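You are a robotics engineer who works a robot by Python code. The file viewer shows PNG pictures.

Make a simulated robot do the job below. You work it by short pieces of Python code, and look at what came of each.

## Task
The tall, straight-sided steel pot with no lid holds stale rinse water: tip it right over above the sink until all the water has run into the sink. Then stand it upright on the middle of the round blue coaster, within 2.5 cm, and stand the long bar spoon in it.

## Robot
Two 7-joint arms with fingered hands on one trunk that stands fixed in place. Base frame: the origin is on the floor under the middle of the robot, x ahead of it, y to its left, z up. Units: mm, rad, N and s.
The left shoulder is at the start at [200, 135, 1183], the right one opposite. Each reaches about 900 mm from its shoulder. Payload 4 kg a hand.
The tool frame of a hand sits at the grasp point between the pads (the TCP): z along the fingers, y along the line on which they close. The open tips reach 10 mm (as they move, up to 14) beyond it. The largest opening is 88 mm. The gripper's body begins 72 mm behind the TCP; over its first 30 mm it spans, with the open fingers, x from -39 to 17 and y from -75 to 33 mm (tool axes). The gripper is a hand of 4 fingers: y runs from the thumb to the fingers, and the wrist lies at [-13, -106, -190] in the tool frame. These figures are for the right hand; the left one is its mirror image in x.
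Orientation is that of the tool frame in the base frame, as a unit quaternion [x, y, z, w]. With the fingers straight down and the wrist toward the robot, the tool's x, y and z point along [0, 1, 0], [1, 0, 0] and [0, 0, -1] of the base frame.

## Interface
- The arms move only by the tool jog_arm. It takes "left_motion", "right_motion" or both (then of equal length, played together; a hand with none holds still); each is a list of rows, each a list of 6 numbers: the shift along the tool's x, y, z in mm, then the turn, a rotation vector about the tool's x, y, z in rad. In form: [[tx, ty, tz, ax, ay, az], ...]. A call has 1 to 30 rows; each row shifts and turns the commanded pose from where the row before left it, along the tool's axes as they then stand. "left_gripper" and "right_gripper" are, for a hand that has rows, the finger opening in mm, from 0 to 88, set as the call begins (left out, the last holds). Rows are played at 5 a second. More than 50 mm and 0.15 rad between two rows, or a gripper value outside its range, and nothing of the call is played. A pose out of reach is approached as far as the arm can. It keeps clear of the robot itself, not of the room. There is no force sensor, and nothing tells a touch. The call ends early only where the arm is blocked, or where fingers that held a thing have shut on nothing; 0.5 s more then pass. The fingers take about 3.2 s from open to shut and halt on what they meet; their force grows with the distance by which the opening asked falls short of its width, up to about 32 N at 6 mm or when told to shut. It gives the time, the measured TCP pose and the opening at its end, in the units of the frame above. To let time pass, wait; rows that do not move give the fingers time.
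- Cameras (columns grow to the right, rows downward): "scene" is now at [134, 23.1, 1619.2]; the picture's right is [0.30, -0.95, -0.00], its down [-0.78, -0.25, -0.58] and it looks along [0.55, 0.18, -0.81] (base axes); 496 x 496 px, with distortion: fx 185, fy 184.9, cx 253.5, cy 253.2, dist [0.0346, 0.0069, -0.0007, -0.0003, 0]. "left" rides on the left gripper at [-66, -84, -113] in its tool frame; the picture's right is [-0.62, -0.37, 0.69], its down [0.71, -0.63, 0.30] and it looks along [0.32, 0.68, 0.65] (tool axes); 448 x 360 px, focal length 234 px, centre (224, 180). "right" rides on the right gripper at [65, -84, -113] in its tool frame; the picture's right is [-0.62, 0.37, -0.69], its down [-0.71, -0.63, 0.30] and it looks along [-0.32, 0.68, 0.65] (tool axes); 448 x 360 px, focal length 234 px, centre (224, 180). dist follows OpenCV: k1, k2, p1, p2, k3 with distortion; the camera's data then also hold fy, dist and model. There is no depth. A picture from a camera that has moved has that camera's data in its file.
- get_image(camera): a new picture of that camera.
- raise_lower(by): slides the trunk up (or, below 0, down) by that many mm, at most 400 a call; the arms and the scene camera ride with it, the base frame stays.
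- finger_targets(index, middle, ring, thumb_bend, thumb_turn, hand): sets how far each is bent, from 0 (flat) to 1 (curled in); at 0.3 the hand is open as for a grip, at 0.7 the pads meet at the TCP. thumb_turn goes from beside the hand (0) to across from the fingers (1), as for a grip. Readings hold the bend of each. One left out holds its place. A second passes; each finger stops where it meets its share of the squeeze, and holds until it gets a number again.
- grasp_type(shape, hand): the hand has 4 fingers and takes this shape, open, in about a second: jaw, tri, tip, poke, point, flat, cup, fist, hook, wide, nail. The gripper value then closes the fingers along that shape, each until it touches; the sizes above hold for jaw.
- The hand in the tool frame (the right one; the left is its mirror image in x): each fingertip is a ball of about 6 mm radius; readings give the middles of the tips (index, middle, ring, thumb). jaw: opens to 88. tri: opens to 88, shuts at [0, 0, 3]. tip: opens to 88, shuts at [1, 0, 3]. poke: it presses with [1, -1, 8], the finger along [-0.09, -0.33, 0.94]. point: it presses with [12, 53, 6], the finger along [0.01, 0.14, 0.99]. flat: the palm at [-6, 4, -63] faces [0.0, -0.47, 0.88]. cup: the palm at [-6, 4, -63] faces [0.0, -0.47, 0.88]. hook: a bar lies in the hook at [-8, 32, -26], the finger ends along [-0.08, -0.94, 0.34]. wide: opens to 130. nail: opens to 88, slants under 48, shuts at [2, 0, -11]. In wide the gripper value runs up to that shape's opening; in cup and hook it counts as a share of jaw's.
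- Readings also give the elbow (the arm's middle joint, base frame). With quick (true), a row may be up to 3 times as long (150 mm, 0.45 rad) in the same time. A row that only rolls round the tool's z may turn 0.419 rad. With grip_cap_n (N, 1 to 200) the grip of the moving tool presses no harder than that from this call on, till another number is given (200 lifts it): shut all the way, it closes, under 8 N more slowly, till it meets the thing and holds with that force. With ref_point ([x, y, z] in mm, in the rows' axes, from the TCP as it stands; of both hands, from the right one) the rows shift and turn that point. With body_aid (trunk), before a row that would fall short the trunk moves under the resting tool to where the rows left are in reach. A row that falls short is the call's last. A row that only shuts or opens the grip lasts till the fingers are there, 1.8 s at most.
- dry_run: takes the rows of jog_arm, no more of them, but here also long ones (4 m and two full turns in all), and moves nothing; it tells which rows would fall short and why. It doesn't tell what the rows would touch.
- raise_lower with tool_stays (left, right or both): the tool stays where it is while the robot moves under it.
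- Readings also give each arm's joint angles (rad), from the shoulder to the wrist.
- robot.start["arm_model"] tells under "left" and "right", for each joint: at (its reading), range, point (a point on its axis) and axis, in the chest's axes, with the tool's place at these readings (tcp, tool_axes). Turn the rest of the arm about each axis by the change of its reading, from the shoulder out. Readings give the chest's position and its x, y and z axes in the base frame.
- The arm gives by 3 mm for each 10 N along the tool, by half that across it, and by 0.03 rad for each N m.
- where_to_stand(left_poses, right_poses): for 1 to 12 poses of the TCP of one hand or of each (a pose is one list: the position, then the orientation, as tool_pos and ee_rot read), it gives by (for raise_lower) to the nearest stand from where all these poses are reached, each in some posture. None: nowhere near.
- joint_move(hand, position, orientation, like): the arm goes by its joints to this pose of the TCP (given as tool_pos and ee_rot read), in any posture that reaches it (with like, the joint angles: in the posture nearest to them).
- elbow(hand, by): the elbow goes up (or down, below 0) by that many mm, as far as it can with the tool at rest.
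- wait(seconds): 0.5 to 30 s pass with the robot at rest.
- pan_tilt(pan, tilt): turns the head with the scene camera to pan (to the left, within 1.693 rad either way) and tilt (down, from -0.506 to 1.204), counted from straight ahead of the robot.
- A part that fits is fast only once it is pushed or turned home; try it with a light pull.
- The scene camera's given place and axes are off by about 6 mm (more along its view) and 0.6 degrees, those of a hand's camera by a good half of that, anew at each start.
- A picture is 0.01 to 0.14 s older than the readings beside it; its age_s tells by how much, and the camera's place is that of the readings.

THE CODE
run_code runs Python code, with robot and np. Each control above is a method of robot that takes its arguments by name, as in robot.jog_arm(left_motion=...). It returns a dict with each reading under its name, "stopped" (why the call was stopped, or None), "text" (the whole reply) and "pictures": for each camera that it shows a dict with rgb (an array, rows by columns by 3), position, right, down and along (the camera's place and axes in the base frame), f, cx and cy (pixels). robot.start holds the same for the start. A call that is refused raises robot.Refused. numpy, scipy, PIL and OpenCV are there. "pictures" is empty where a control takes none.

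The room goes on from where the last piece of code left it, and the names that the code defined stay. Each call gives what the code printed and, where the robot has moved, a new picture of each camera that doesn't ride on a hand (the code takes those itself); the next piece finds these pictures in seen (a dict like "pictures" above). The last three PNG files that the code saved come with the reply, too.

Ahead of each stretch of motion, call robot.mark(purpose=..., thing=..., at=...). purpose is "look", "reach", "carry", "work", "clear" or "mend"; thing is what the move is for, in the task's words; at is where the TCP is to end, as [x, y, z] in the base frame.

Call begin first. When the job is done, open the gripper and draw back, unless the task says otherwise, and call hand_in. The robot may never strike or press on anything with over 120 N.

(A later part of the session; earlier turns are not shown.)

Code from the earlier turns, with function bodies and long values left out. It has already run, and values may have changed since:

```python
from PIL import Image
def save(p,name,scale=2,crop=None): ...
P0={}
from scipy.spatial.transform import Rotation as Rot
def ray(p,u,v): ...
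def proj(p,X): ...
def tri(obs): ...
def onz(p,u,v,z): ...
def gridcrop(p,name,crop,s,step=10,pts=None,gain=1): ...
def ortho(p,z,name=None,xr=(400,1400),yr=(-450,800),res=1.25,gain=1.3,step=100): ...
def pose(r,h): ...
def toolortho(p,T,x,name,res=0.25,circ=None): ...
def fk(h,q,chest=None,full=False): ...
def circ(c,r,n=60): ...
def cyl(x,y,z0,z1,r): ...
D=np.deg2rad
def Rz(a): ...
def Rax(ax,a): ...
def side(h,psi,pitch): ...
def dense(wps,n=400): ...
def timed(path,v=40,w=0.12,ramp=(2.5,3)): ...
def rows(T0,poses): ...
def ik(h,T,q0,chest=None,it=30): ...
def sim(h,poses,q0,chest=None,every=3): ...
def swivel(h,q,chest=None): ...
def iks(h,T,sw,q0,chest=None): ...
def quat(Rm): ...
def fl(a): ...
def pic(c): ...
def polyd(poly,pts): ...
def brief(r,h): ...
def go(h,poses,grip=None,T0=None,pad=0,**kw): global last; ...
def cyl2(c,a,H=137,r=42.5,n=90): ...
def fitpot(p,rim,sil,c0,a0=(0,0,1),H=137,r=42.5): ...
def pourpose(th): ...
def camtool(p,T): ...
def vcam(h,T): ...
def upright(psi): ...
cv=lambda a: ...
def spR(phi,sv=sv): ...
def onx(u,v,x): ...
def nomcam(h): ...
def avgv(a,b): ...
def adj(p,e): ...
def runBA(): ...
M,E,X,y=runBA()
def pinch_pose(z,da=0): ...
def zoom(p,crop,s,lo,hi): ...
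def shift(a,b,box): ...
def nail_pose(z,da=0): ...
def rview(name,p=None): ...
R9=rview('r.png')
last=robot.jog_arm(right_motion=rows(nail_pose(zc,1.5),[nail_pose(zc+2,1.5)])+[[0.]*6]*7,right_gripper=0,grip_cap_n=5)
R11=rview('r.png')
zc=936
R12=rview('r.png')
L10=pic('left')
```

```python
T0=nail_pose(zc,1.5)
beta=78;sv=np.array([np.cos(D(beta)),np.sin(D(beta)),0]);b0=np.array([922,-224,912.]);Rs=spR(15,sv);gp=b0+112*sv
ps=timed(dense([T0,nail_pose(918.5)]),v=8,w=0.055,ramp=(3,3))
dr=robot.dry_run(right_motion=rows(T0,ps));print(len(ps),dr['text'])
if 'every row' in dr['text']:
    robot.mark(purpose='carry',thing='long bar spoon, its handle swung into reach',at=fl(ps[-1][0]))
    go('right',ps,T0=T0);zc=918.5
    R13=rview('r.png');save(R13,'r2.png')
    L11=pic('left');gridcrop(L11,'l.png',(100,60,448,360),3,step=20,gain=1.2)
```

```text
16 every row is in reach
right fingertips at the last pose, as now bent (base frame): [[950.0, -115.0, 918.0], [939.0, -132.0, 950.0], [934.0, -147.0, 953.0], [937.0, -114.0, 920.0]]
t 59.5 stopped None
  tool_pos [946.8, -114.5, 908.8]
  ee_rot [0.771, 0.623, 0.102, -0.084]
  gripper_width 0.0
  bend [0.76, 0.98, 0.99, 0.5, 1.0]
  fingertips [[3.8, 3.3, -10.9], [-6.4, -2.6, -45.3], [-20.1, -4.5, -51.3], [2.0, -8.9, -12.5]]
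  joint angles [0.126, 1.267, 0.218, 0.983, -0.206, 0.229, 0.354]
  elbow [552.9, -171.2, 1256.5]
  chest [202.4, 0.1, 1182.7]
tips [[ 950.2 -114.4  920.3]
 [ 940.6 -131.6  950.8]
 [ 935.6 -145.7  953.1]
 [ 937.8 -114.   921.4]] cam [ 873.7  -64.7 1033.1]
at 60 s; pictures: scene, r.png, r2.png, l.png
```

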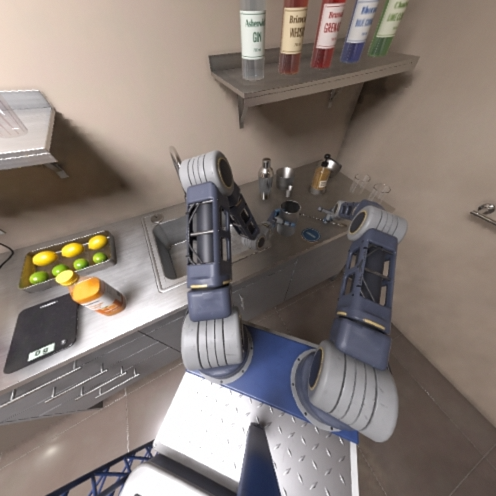

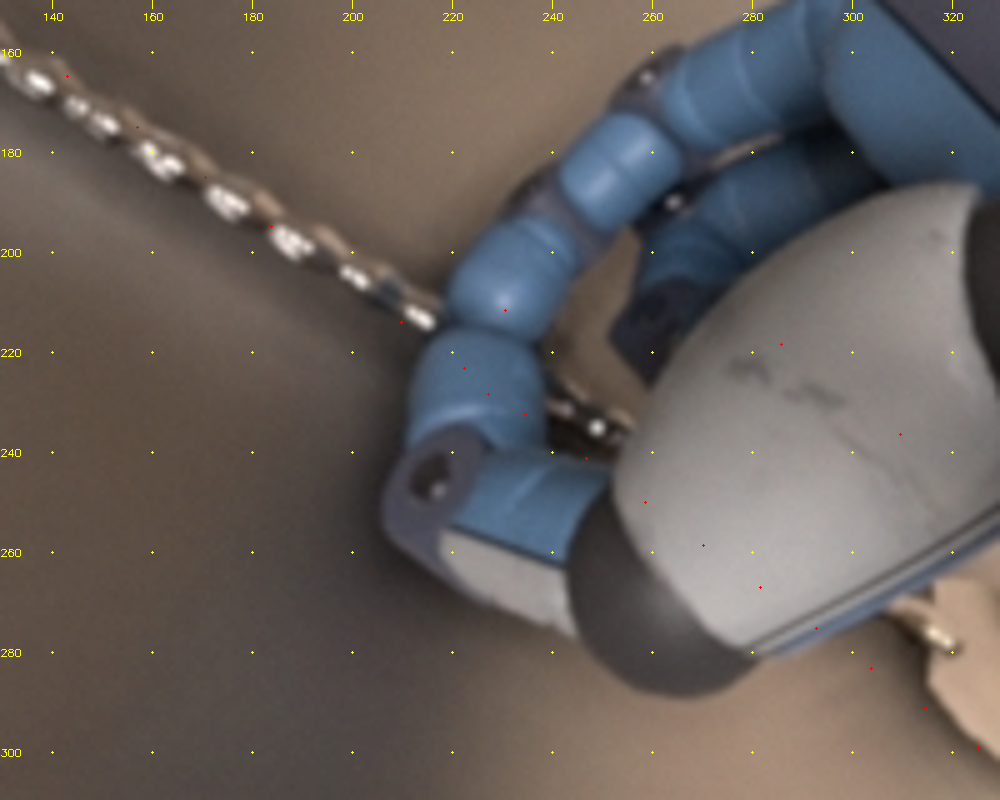

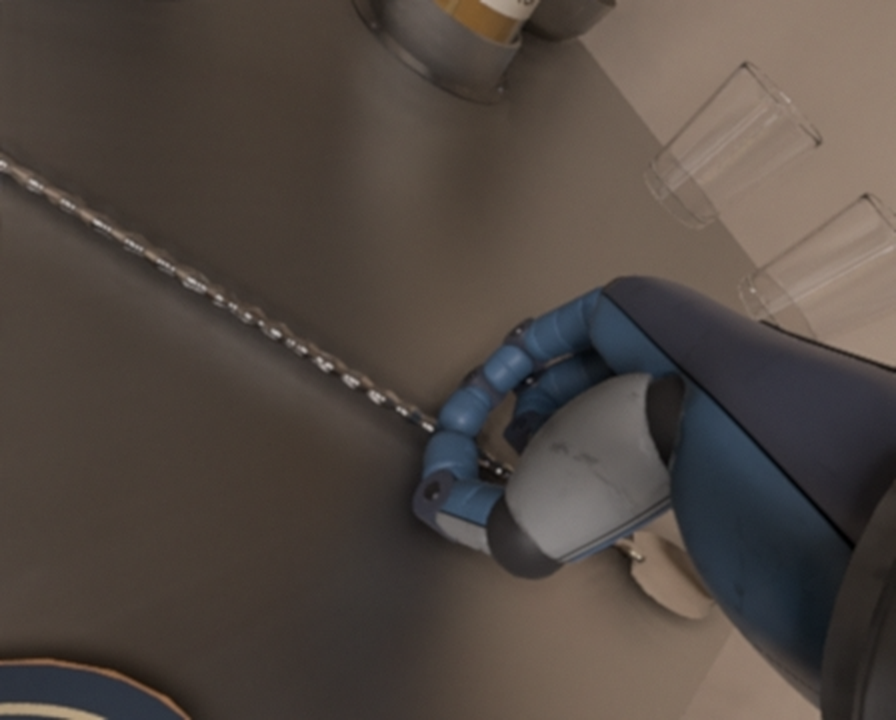

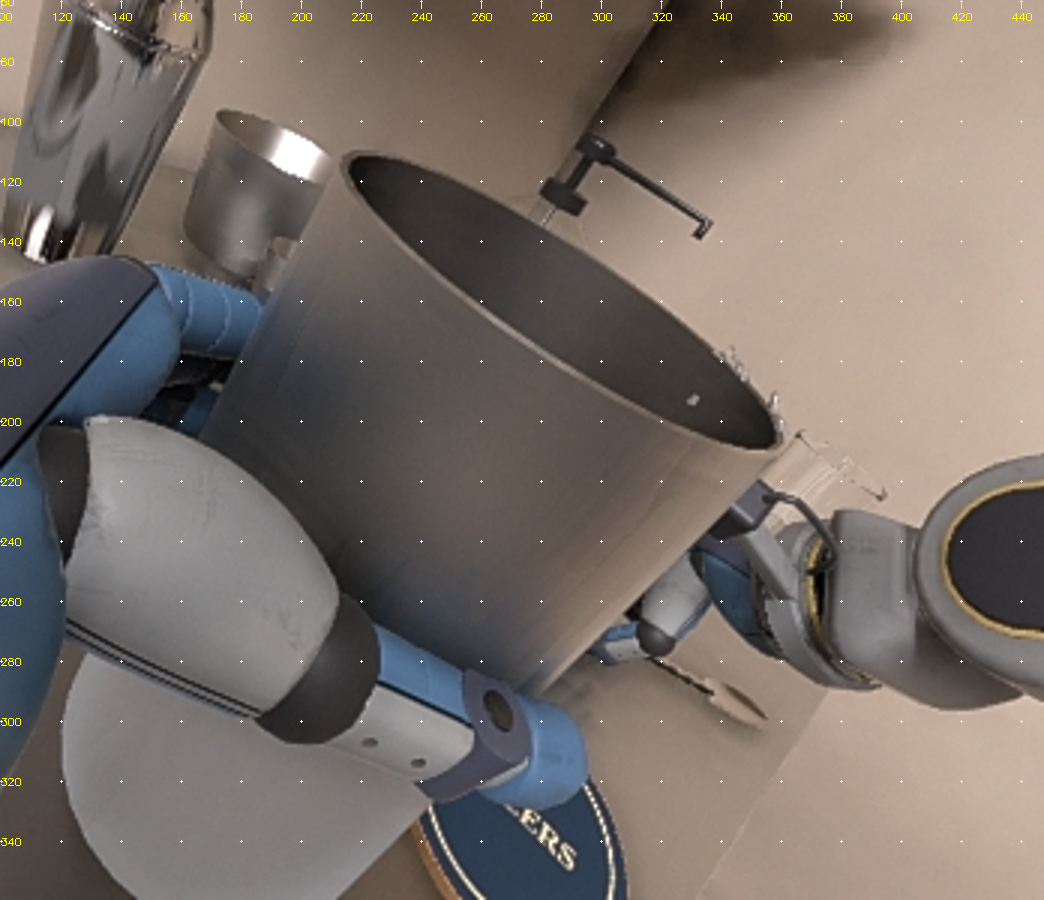

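```python
pa=adj(R13,M['right']);A=onz(pa,2,81,912);B=onz(pa,318,277,917);tipb=onz(pa,357,304,918);print(A,B,tipb)
T0=nail_pose(zc);T1=nail_pose(zc-2.5)
go('right',[T1,T1,T1,T1],T0=T0,grip=18)
sv=(A-B)*[1,1,0];sv/=np.linalg.norm(sv);b0=np.r_[(B+((tipb-B)@sv)*sv)[:2],912];Rs=spR(9,sv);gp=b0+208*sv;print(b0,sv,gp)
T2_=nail_pose(927)
print('wrist',T2_[0]+Rs@[-13,-106,-190],'cam',T2_[0]+Rs@[65,-84,-113])
ps=timed(dense([T1,(T1[0]+[0,0,9]+6*sv,T1[1]),T2_]),v=22,w=0.06)
dr=robot.dry_run(right_motion=rows(T1,ps));print(len(ps),dr['text'])
if 'every row' in dr['text'] and not last['stopped']:
    robot.mark(purpose='reach',thing='long bar spoon, upper handle',at=fl(nail_pose(916)[0]))
    go('right',ps,T0=T1);zc=927
R14=rview('r.png');save(R14,'r2.png')
```

```text
[964.59640146  24.35231842 912.        ] [ 936.78424868 -191.07869807  917.        ] [ 929.95663357 -227.27573677  918.        ]
t 60.8 stopped None
  tool_pos [946.1, -115.7, 905.9]
  ee_rot [0.771, 0.623, 0.102, -0.084]
  gripper_width 18.4
  bend [0.72, 0.94, 0.95, 0.5, 1.0]
  fingertips [[1.3, 14.6, -10.4], [-6.8, -2.7, -40.2], [-21.6, -6.3, -46.4], [2.4, -16.6, -12.0]]
  joint angles [0.126, 1.272, 0.218, 0.977, -0.206, 0.227, 0.353]
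  elbow [552.7, -172.8, 1254.6]
  chest [202.3, 0.1, 1182.7]
[ 932.07588831 -227.54933264  912.        ] [ 0.12803746  0.99176933 -0.        ] [958.70768002 -21.26131149 912.        ]
wrist [ 848.09793877  -50.1540218  1101.44969599] cam [ 881.32309971   35.38106825 1037.59958204]
8 every row is in reach
right fingertips at the last pose, as now bent (base frame): [[975.0, -24.0, 927.0], [955.0, -36.0, 955.0], [950.0, -50.0, 960.0], [944.0, -21.0, 929.0]]
t 63.0 stopped None
  tool_pos [959.8, -22.6, 915.9]
  ee_rot [0.749, 0.658, 0.06, -0.051]
  gripper_width 18.4
  bend [0.72, 0.93, 0.95, 0.5, 1.0]
  fingertips [[1.3, 14.6, -10.4], [-6.8, -2.7, -40.2], [-21.6, -6.3, -46.4], [2.4, -16.6, -12.0]]
  joint angles [-0.105, 1.321, 0.066, 0.789, -0.222, 0.372, 0.459]
  elbow [554.4, -94.4, 1234.3]
  chest [202.4, 0.2, 1182.7]
tips [[974.2 -24.8 926.4]
 [955.3 -35.2 954.5]
 [949.8 -50.1 958.3]
 [943.4 -20.  928.1]] cam [ 883.4   35.3 1035.8]
at 63 s; pictures: scene, r.png, r2.png
```

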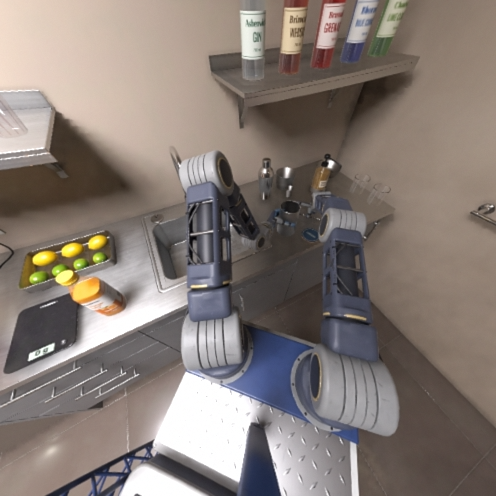

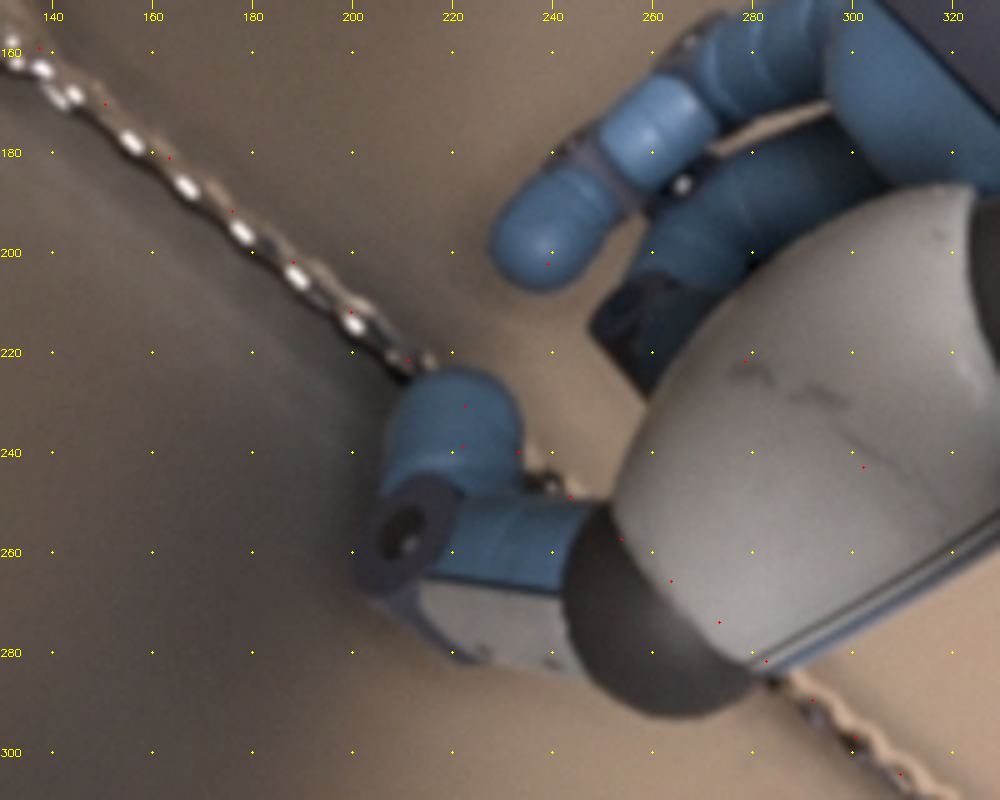

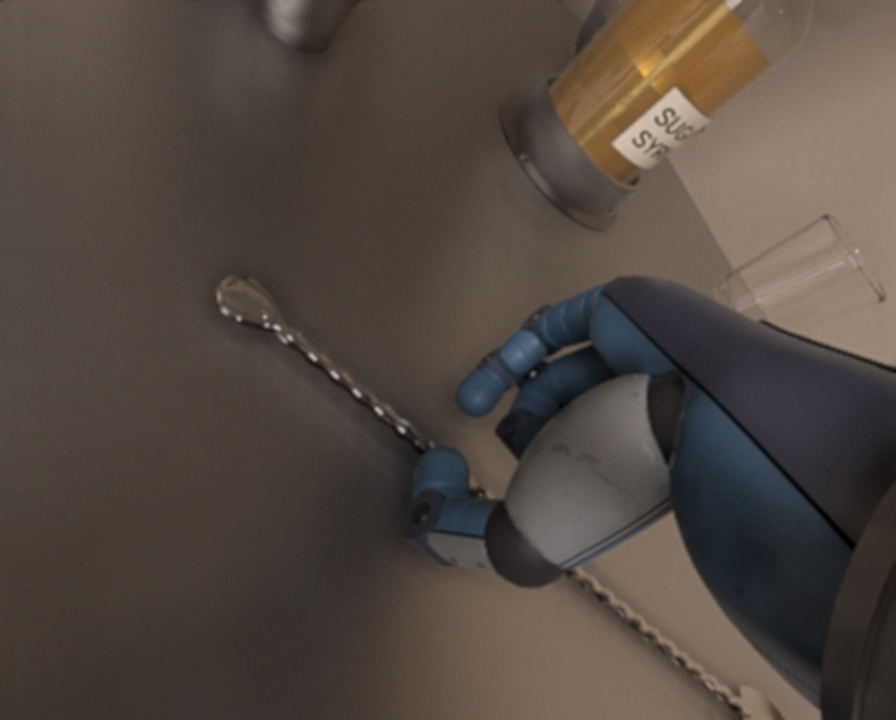

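```python
go('right',[nail_pose(z,0.5) for z in (923,918.5,915.5,914)],T0=nail_pose(zc));zc=914
last=robot.jog_arm(right_motion=[[0.]*6]*7,right_gripper=0,grip_cap_n=5);brief(last,'right')
R15=rview('r.png');save(R15,'r2.png')
```

```text
t 64.4 stopped None
  tool_pos [959.0, -22.5, 905.0]
  ee_rot [0.749, 0.658, 0.059, -0.05]
  gripper_width 18.7
  bend [0.72, 0.93, 0.95, 0.5, 1.0]
  fingertips [[2.0, 14.8, -10.9], [-6.8, -2.7, -40.2], [-21.6, -6.3, -46.4], [2.4, -16.6, -12.0]]
  joint angles [-0.106, 1.349, 0.065, 0.768, -0.22, 0.365, 0.459]
  elbow [555.7, -94.3, 1225.7]
  chest [202.2, 0.2, 1182.7]
t 66.7 stopped None
  tool_pos [958.9, -22.6, 904.7]
  ee_rot [0.749, 0.658, 0.059, -0.051]
  gripper_width 1.3
  bend [0.76, 0.99, 1.0, 0.5, 1.0]
  fingertips [[3.2, 2.8, -11.3], [-7.1, -3.0, -47.3], [-20.8, -5.5, -52.8], [2.3, -9.3, -12.1]]
  joint angles [-0.106, 1.351, 0.065, 0.768, -0.22, 0.365, 0.459]
  elbow [555.7, -94.3, 1225.7]
  chest [202.2, 0.2, 1182.7]
tips [[961.8 -21.6 916.4]
 [954.  -36.5 950.3]
 [949.7 -50.4 953.6]
 [949.7 -21.  917. ]] cam [ 883.4   34.6 1024.4]
at 67 s; pictures: scene, r.png, r2.png
```

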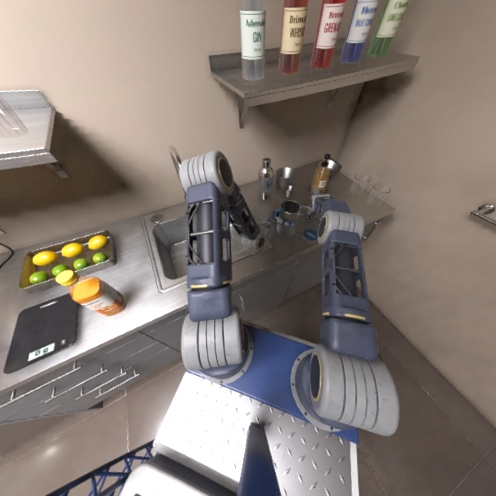

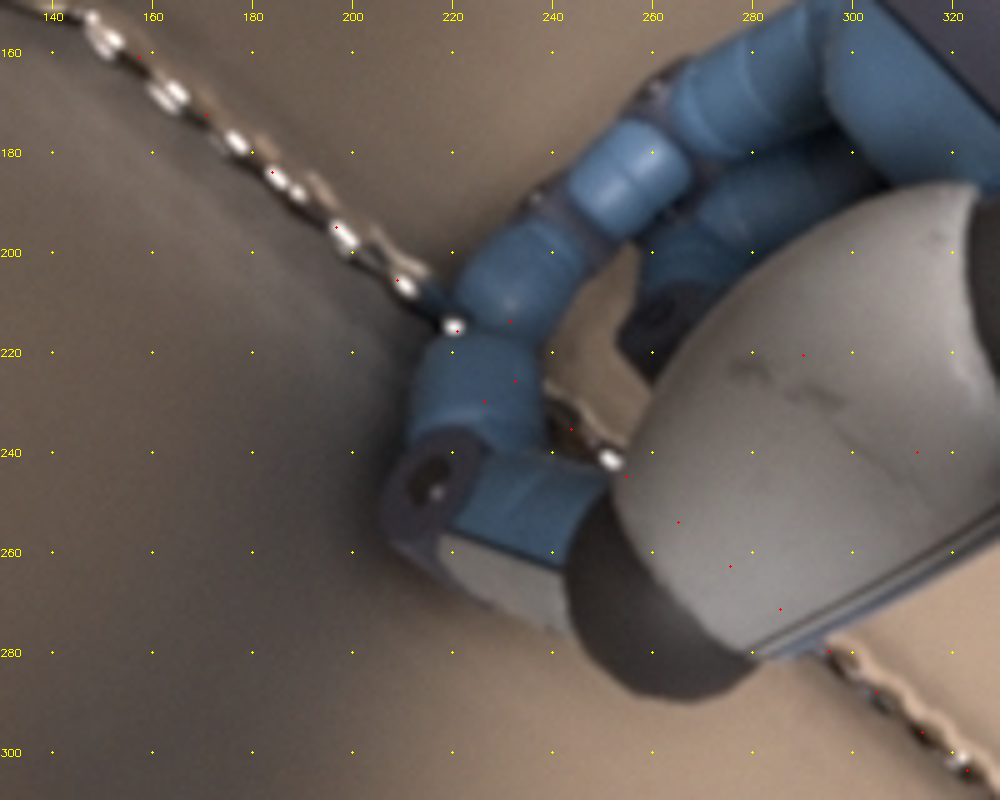

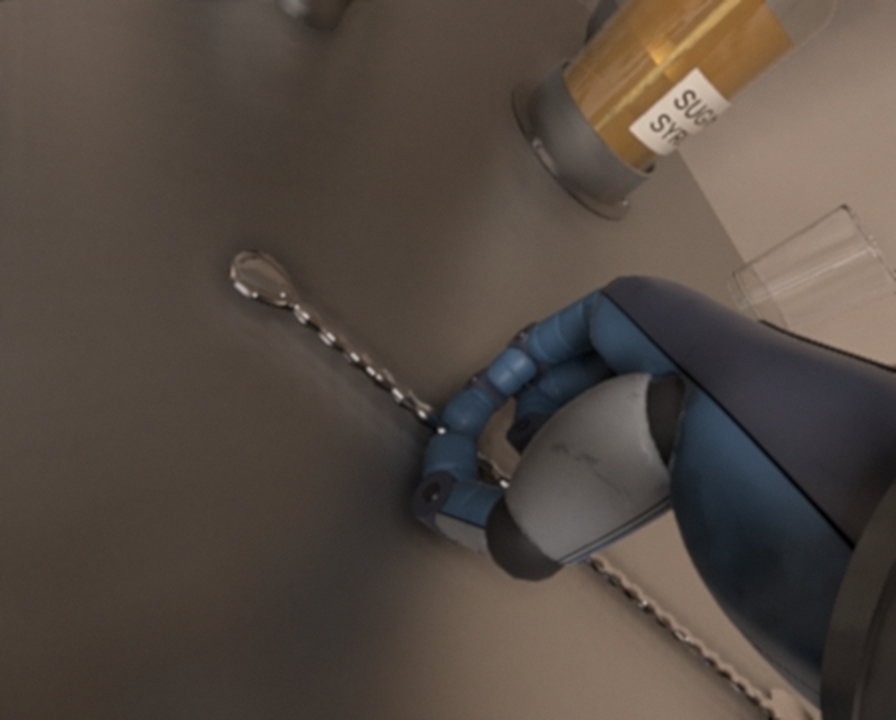

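```python
pin=np.array([2.,-3,-6])
T0=nail_pose(zc,0.5)
P_0=nail_pose(916,0.5)[0]+Rs@pin
def raise_pose(th):
    Rn=spR(9+max(0,th-7)*68/83,sv);drag=60*(th/90)**1.5
    p=P_0+sv*(200*(np.cos(D(th))-1)+drag)+[0,0,208*np.sin(D(th))+12*(th/90)**4]
    return p-Rn@pin,Rn
robot.mark(purpose='carry',thing='long bar spoon',at=fl(raise_pose(90)[0]))
go('right',[raise_pose(x) for x in (1,3,5.2,7)],T0=T0)
R16=rview('r.png');save(R16,'r2.png')
ps=timed([raise_pose(x) for x in np.linspace(7,90,200)],v=20,w=0.08,ramp=(3,5))
print(len(ps),robot.dry_run(right_motion=rows(raise_pose(7),ps))['text']);q=sim('right',ps,last['right_joint angles'])
```

```text
t 67.9 stopped None
  tool_pos [958.7, -22.3, 931.4]
  ee_rot [0.749, 0.658, 0.059, -0.051]
  gripper_width 0.0
  bend [0.76, 0.98, 0.99, 0.5, 1.0]
  fingertips [[3.2, 2.8, -11.3], [-7.9, -2.7, -46.4], [-21.6, -5.5, -50.7], [2.3, -8.6, -10.7]]
  joint angles [-0.103, 1.295, 0.068, 0.803, -0.216, 0.387, 0.454]
  elbow [553.2, -96.8, 1245.0]
  chest [202.4, 0.2, 1182.7]
tips [[961.6 -21.3 943.1]
 [954.  -36.8 976. ]
 [949.4 -50.6 978.1]
 [950.2 -20.6 942.3]] cam [ 883.2   35.  1050.6]
19 every row is in reach
right fingertips at the last pose, as now bent (base frame): [[944.0, -166.0, 1134.0], [934.0, -201.0, 1131.0], [931.0, -209.0, 1119.0], [933.0, -165.0, 1133.0]]
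0 [959. -22. 933.] [-0.1   1.3   0.09  0.78 -0.21  0.4   0.44] err 0.0 elb [ 555.  -98. 1243.] wr [ 848.  -52. 1118.]
3 [959. -27. 979.] [ 0.05  1.22  0.3   0.89 -0.14  0.35  0.32] err 0.0 elb [ 550. -142. 1275.] wr [ 844.  -90. 1152.]
6 [ 956.  -44. 1032.] [ 0.26  1.19  0.59  0.97 -0.06  0.35  0.16] err 0.0 elb [ 539. -206. 1289.] wr [ 836. -146. 1182.]
9 [ 953.  -72. 1075.] [0.46 1.23 0.86 1.   0.02 0.39 0.02] err 0.0 elb [ 524. -265. 1279.] wr [ 829. -205. 1194.]
12 [ 948. -107. 1107.] [ 0.61  1.33  1.09  0.99  0.1   0.47 -0.09] err 0.0 elb [ 509. -312. 1250.] wr [ 821. -265. 1188.]
15 [ 944. -142. 1124.] [ 0.7   1.44  1.23  0.94  0.16  0.57 -0.16] err 0.0 elb [ 498. -339. 1217.] wr [ 815. -312. 1168.]
18 [ 942. -154. 1128.] [ 0.71  1.48  1.28  0.92  0.19  0.61 -0.18] err 0.0 elb [ 495. -344. 1204.] wr [ 813. -327. 1158.]
at 68 s; pictures: scene, r.png, r2.png
```

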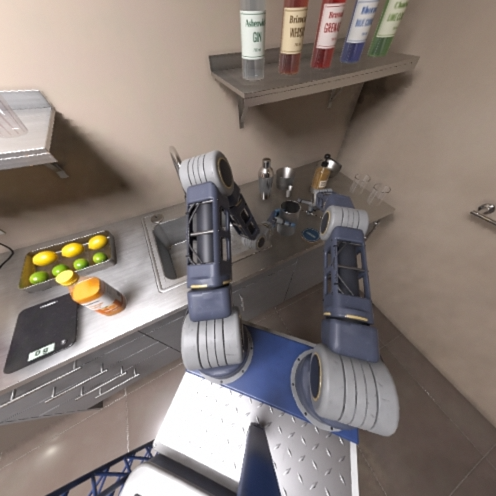

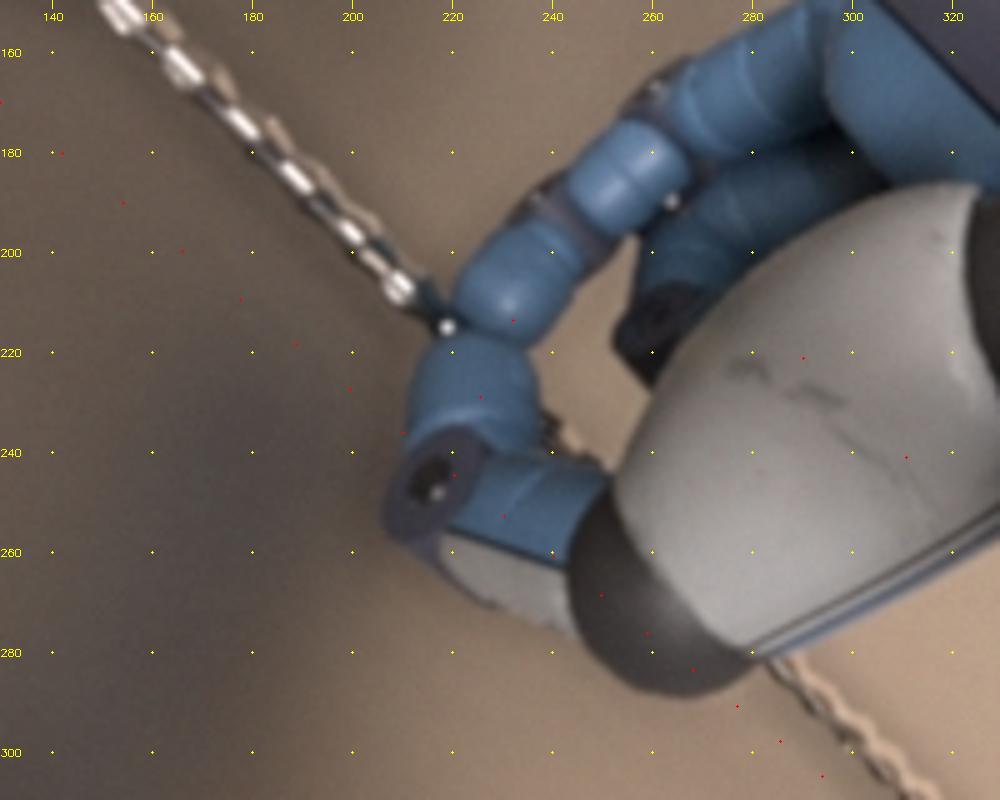

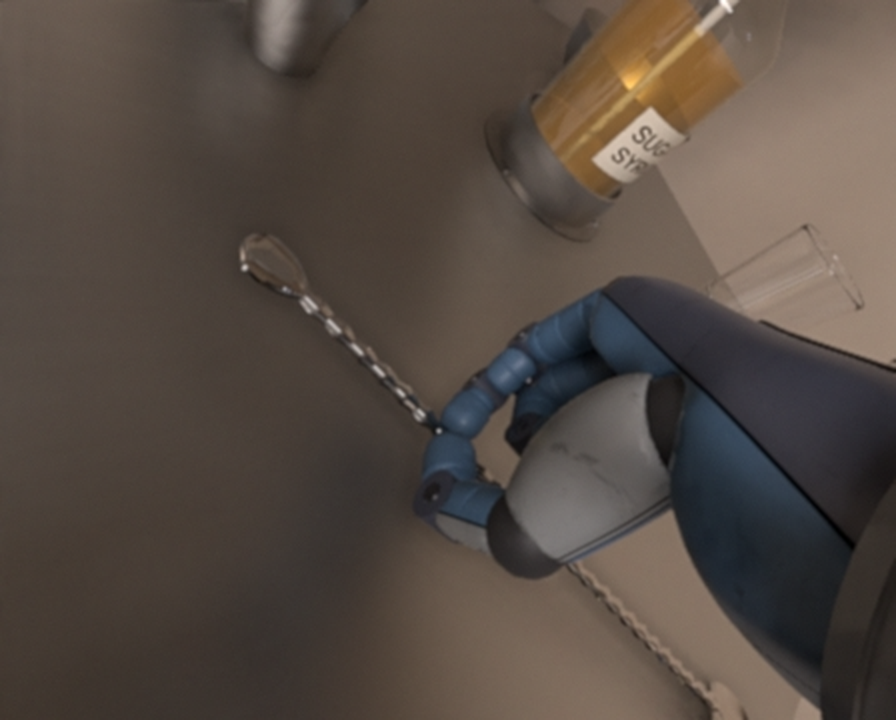

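```python
go('right',ps,T0=raise_pose(7))
R17=pic('right');save(R17,'r.png')
L12=pic('left');gridcrop(L12,'l.png',(100,40,448,360),3,step=20,gain=1.2)
S12=pic('scene');gridcrop(S12,'s.png',(260,140,400,260),7,gain=1.5)
```

```text
t 72.8 stopped None
  tool_pos [943.0, -156.8, 1128.1]
  ee_rot [0.589, 0.515, 0.467, -0.411]
  gripper_width 0.0
  bend [0.76, 0.97, 0.99, 0.52, 1.0]
  fingertips [[4.5, 1.4, -11.6], [-8.1, -2.5, -44.8], [-21.6, -5.5, -50.7], [1.2, -6.4, -11.3]]
  joint angles [0.721, 1.471, 1.267, 0.932, 0.208, 0.599, -0.192]
  elbow [492.3, -345.1, 1207.1]
  chest [202.3, -0.2, 1182.7]
at 73 s; pictures: scene, r.png, l.png, s.png
```

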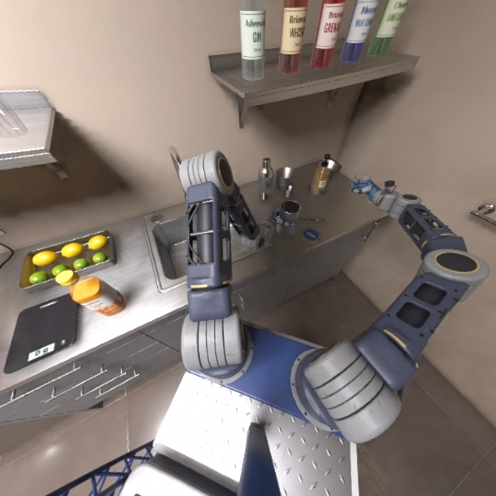

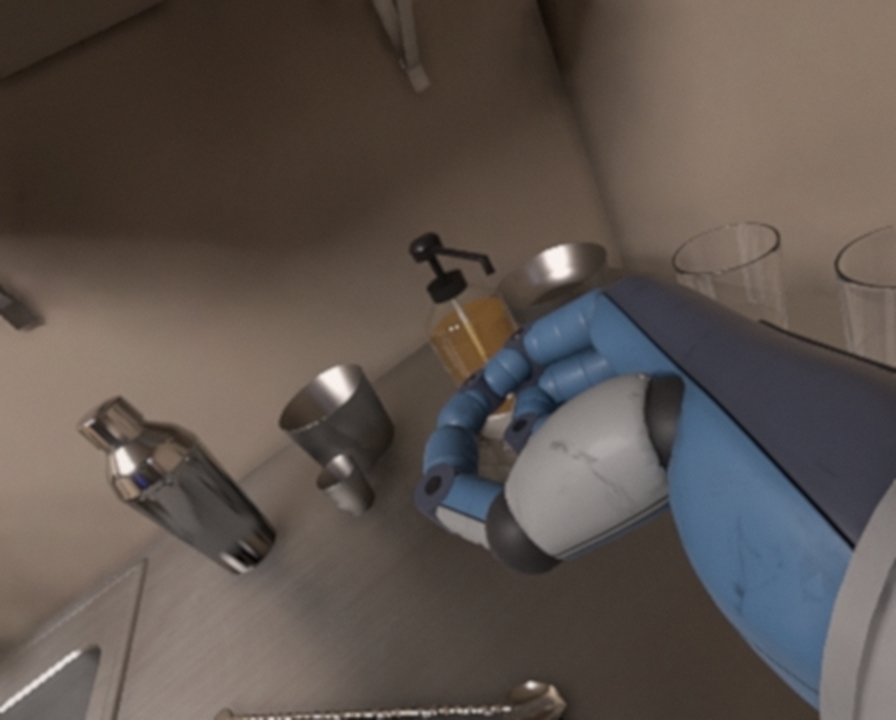

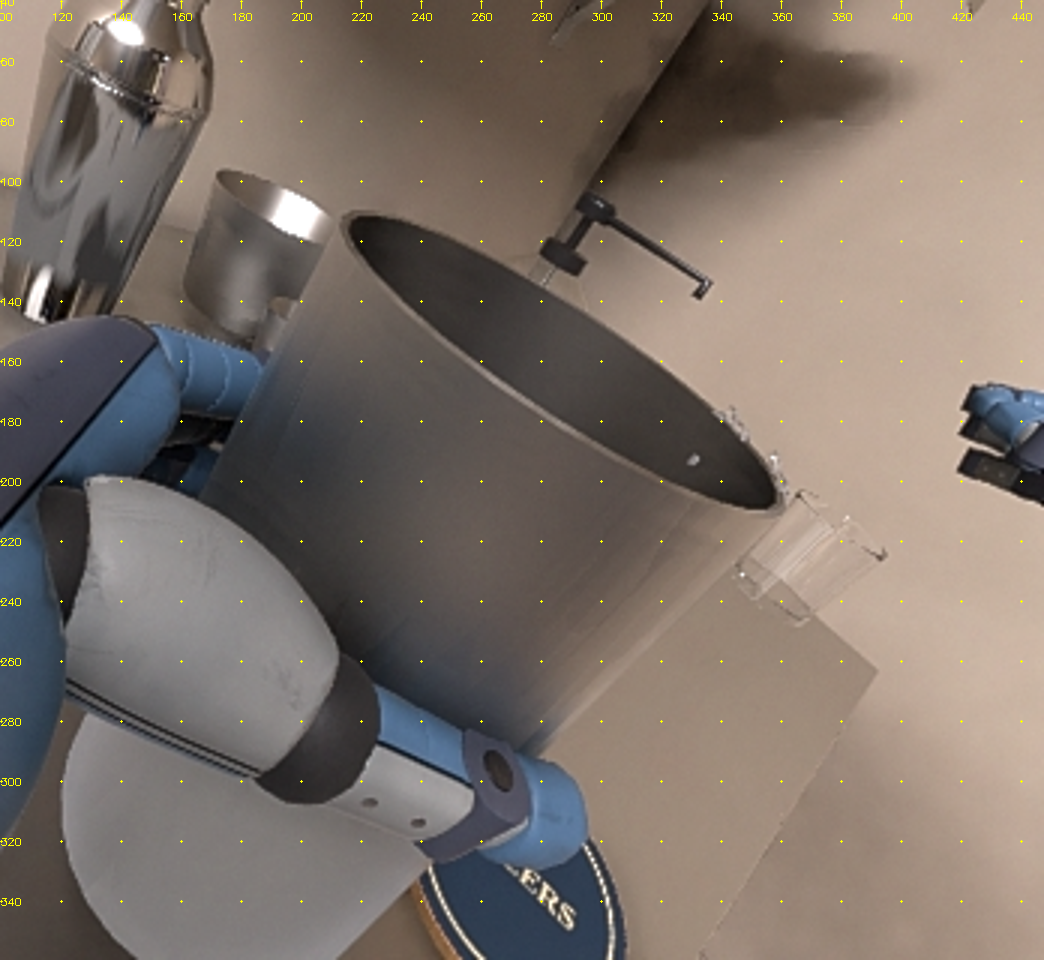

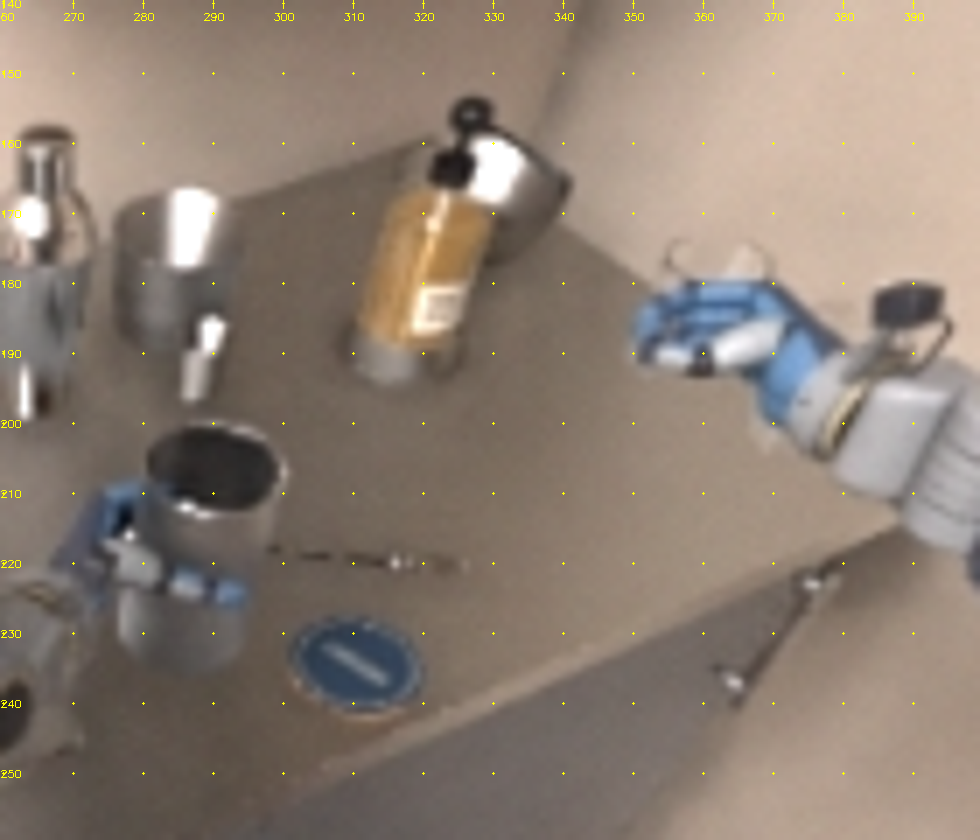

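```python
pa=adj(R17,M['right']);sa=adj(S12,M['scene'])
print('bowl tip',onz(pa,283,351,914),'neck',onz(pa,254,354.5,914),'rod',onz(pa,125,358,912),'paddle',onz(pa,108,359,912))
print('scene',onz(sa,325.5,220.3,914),onz(sa,316,219.7,914),onz(sa,299,218,913),'coaster',onz(sa,310.3,234.2,917))
gridcrop(R17,'r.png',(90,300,310,360),6,gain=1.4)
# coaster arc in the close view
p13=adj(R13,M['right']);gridcrop(p13,'r2.png',(0,300,120,360),9,gain=1.5,pts=np.vstack([circ((821,-56,917),47,120),circ((821,-56,917),41,120)]))
a_=P0['scene']['rgb'][140:260,240:380];b_=S12['rgb'][140:260,240:380]
Image.fromarray(np.hstack([a_,b_])).resize((1400,600),Image.LANCZOS).save('s.png')
```

```text
bowl tip [ 945.79996971 -122.46405565  914.        ] neck [938.49469751 -87.40828233 914.        ] rod [911.10059591 125.1276412  912.        ] paddle [905.55529867 161.48399838 912.        ]
scene [ 944.34831029 -121.31436148  914.        ] [934.42993827 -72.8363248  914.        ] [922.18918347  15.88190943 913.        ] coaster [818.59364014 -57.26035371 917.        ]
at 73 s; pictures: r.png, r2.png, s.png
```

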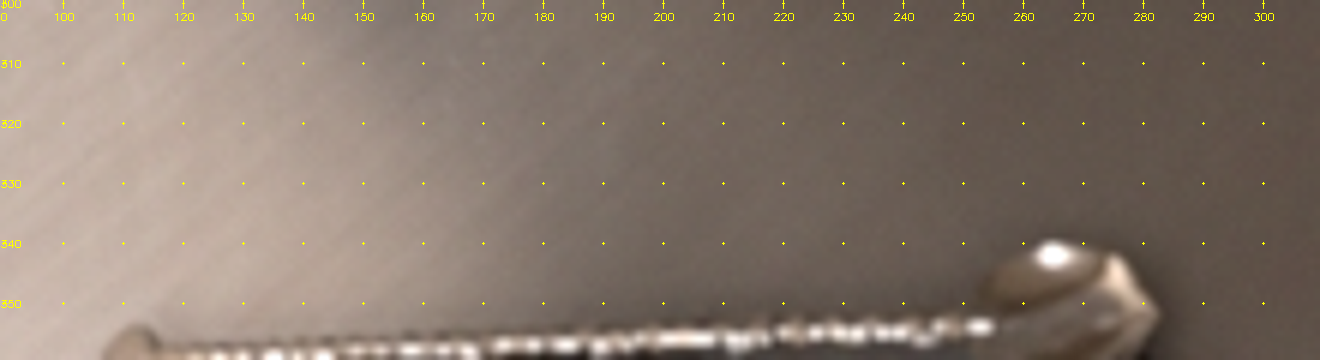

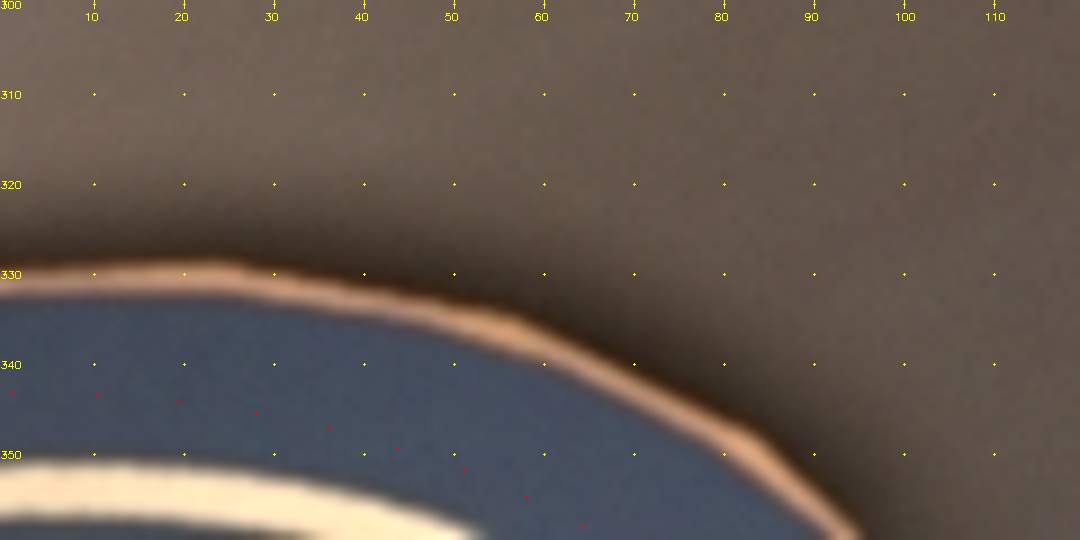

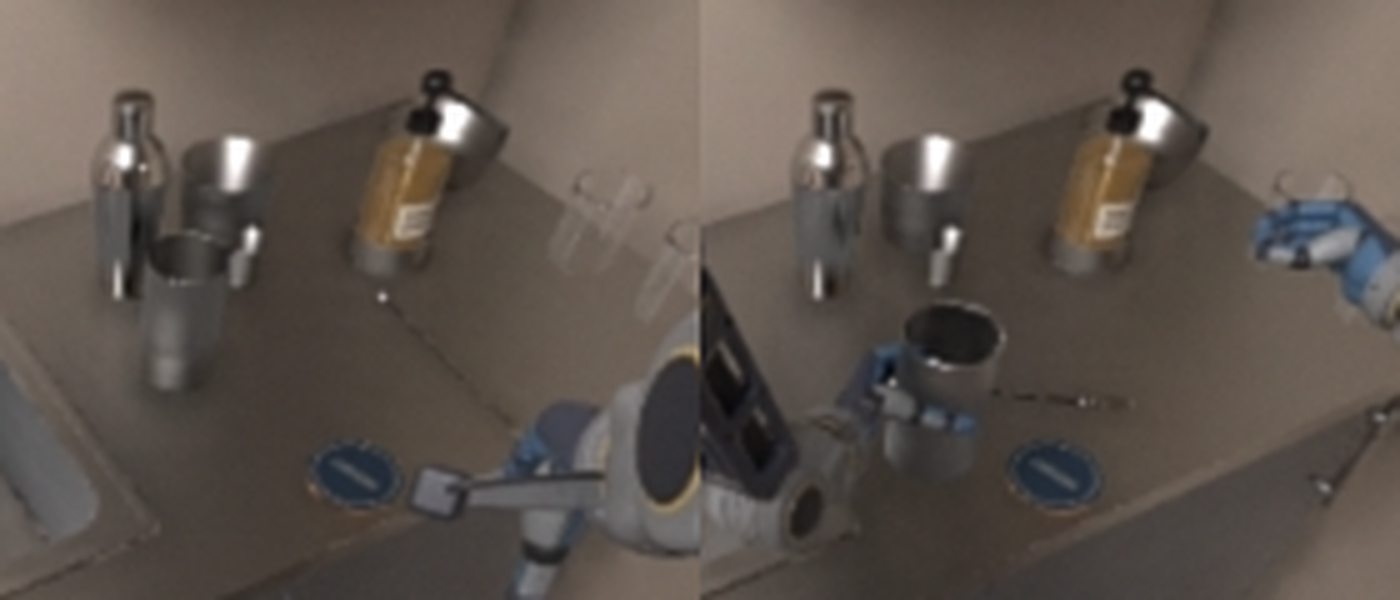

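```python
A=np.array([910.5,125,912]);B=np.array([938.,-87.4,912]);sv=(A-B)/np.linalg.norm(A-B);b0=B-36*sv;Rs=spR(10,sv);gp=b0+163*sv
TR=pose(last,'right');TL=pose(last,'left')
T1=nail_pose(932)
pr=timed(dense([TR,(T1[0]+[0,-25,45],Rot.from_rotvec(0.13*Rot.from_matrix(TR[1]@Rs.T).as_rotvec()).as_matrix()@Rs),T1]),v=32,w=0.11)
n=len(pr);TL1=(np.array([705,225,1046.]),upright(-50));dl=dense([TL,TL1]);k=np.minimum(1,np.arange(1,n+1)/(n-4));pl=[dl[int(round(399*(3*x*x-2*x**3)))] for x in k]
dr=robot.dry_run(right_motion=rows(TR,pr),left_motion=rows(TL,pl));print(n,dr['text'])
if 'every row' in dr['text']:
    robot.mark(purpose='mend',thing='long bar spoon',at=fl(nail_pose(916)[0]))
    last=robot.jog_arm(right_motion=rows(TR,pr),left_motion=rows(TL,pl),right_gripper=17);brief(last,'right');brief(last,'left');zc=932
    R18=rview('r.png');save(R18,'r2.png')
    L13=pic('left');save(L13,'l.png')
```

```text
14 every row is in reach
left fingertips at the last pose, as now bent (base frame): [[742.0, 250.0, 1052.0], [738.0, 248.0, 1038.0], [735.0, 255.0, 1025.0], [667.0, 192.0, 1045.0]]
right fingertips at the last pose, as now bent (base frame): [[923.0, 42.0, 933.0], [921.0, 24.0, 964.0], [920.0, 10.0, 968.0], [915.0, 39.0, 933.0]]
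t 76.8 stopped None
  tool_pos [921.4, 40.8, 919.4]
  ee_rot [0.656, 0.75, 0.058, -0.067]
  gripper_width 17.5
  bend [0.71, 0.93, 0.95, 0.5, 1.0]
  fingertips [[1.5, 14.8, -9.6], [-7.0, -3.2, -40.4], [-20.8, -5.6, -46.8], [1.8, -16.4, -11.3]]
  joint angles [-0.087, 1.244, 0.222, 0.974, -0.148, 0.281, 0.141]
  elbow [551.4, -97.2, 1266.6]
  chest [202.2, 0.4, 1182.7]
t 76.8 stopped None
  tool_pos [705.2, 225.7, 1046.3]
  ee_rot [0.335, 0.69, -0.263, 0.586]
  gripper_width 75.5
  bend [0.35, 0.39, 0.38, 0.37, 0.97]
  fingertips [[-5.0, 44.0, 3.8], [8.8, 39.5, 4.9], [22.0, 41.2, 0.5], [-0.5, -51.0, 1.2]]
  joint angles [0.742, 0.901, 0.258, 2.244, -0.773, -1.297, 1.3]
  elbow [428.7, 334.9, 1380.6]
  chest [202.2, 0.4, 1182.7]
tips [[936.1  42.6 929.1]
 [920.1  26.5 957.9]
 [919.7  11.6 961.8]
 [905.2  38.4 930.9]] cam [ 834.5   73.5 1040.4]
at 77 s; pictures: scene, r.png, r2.png, l.png
```

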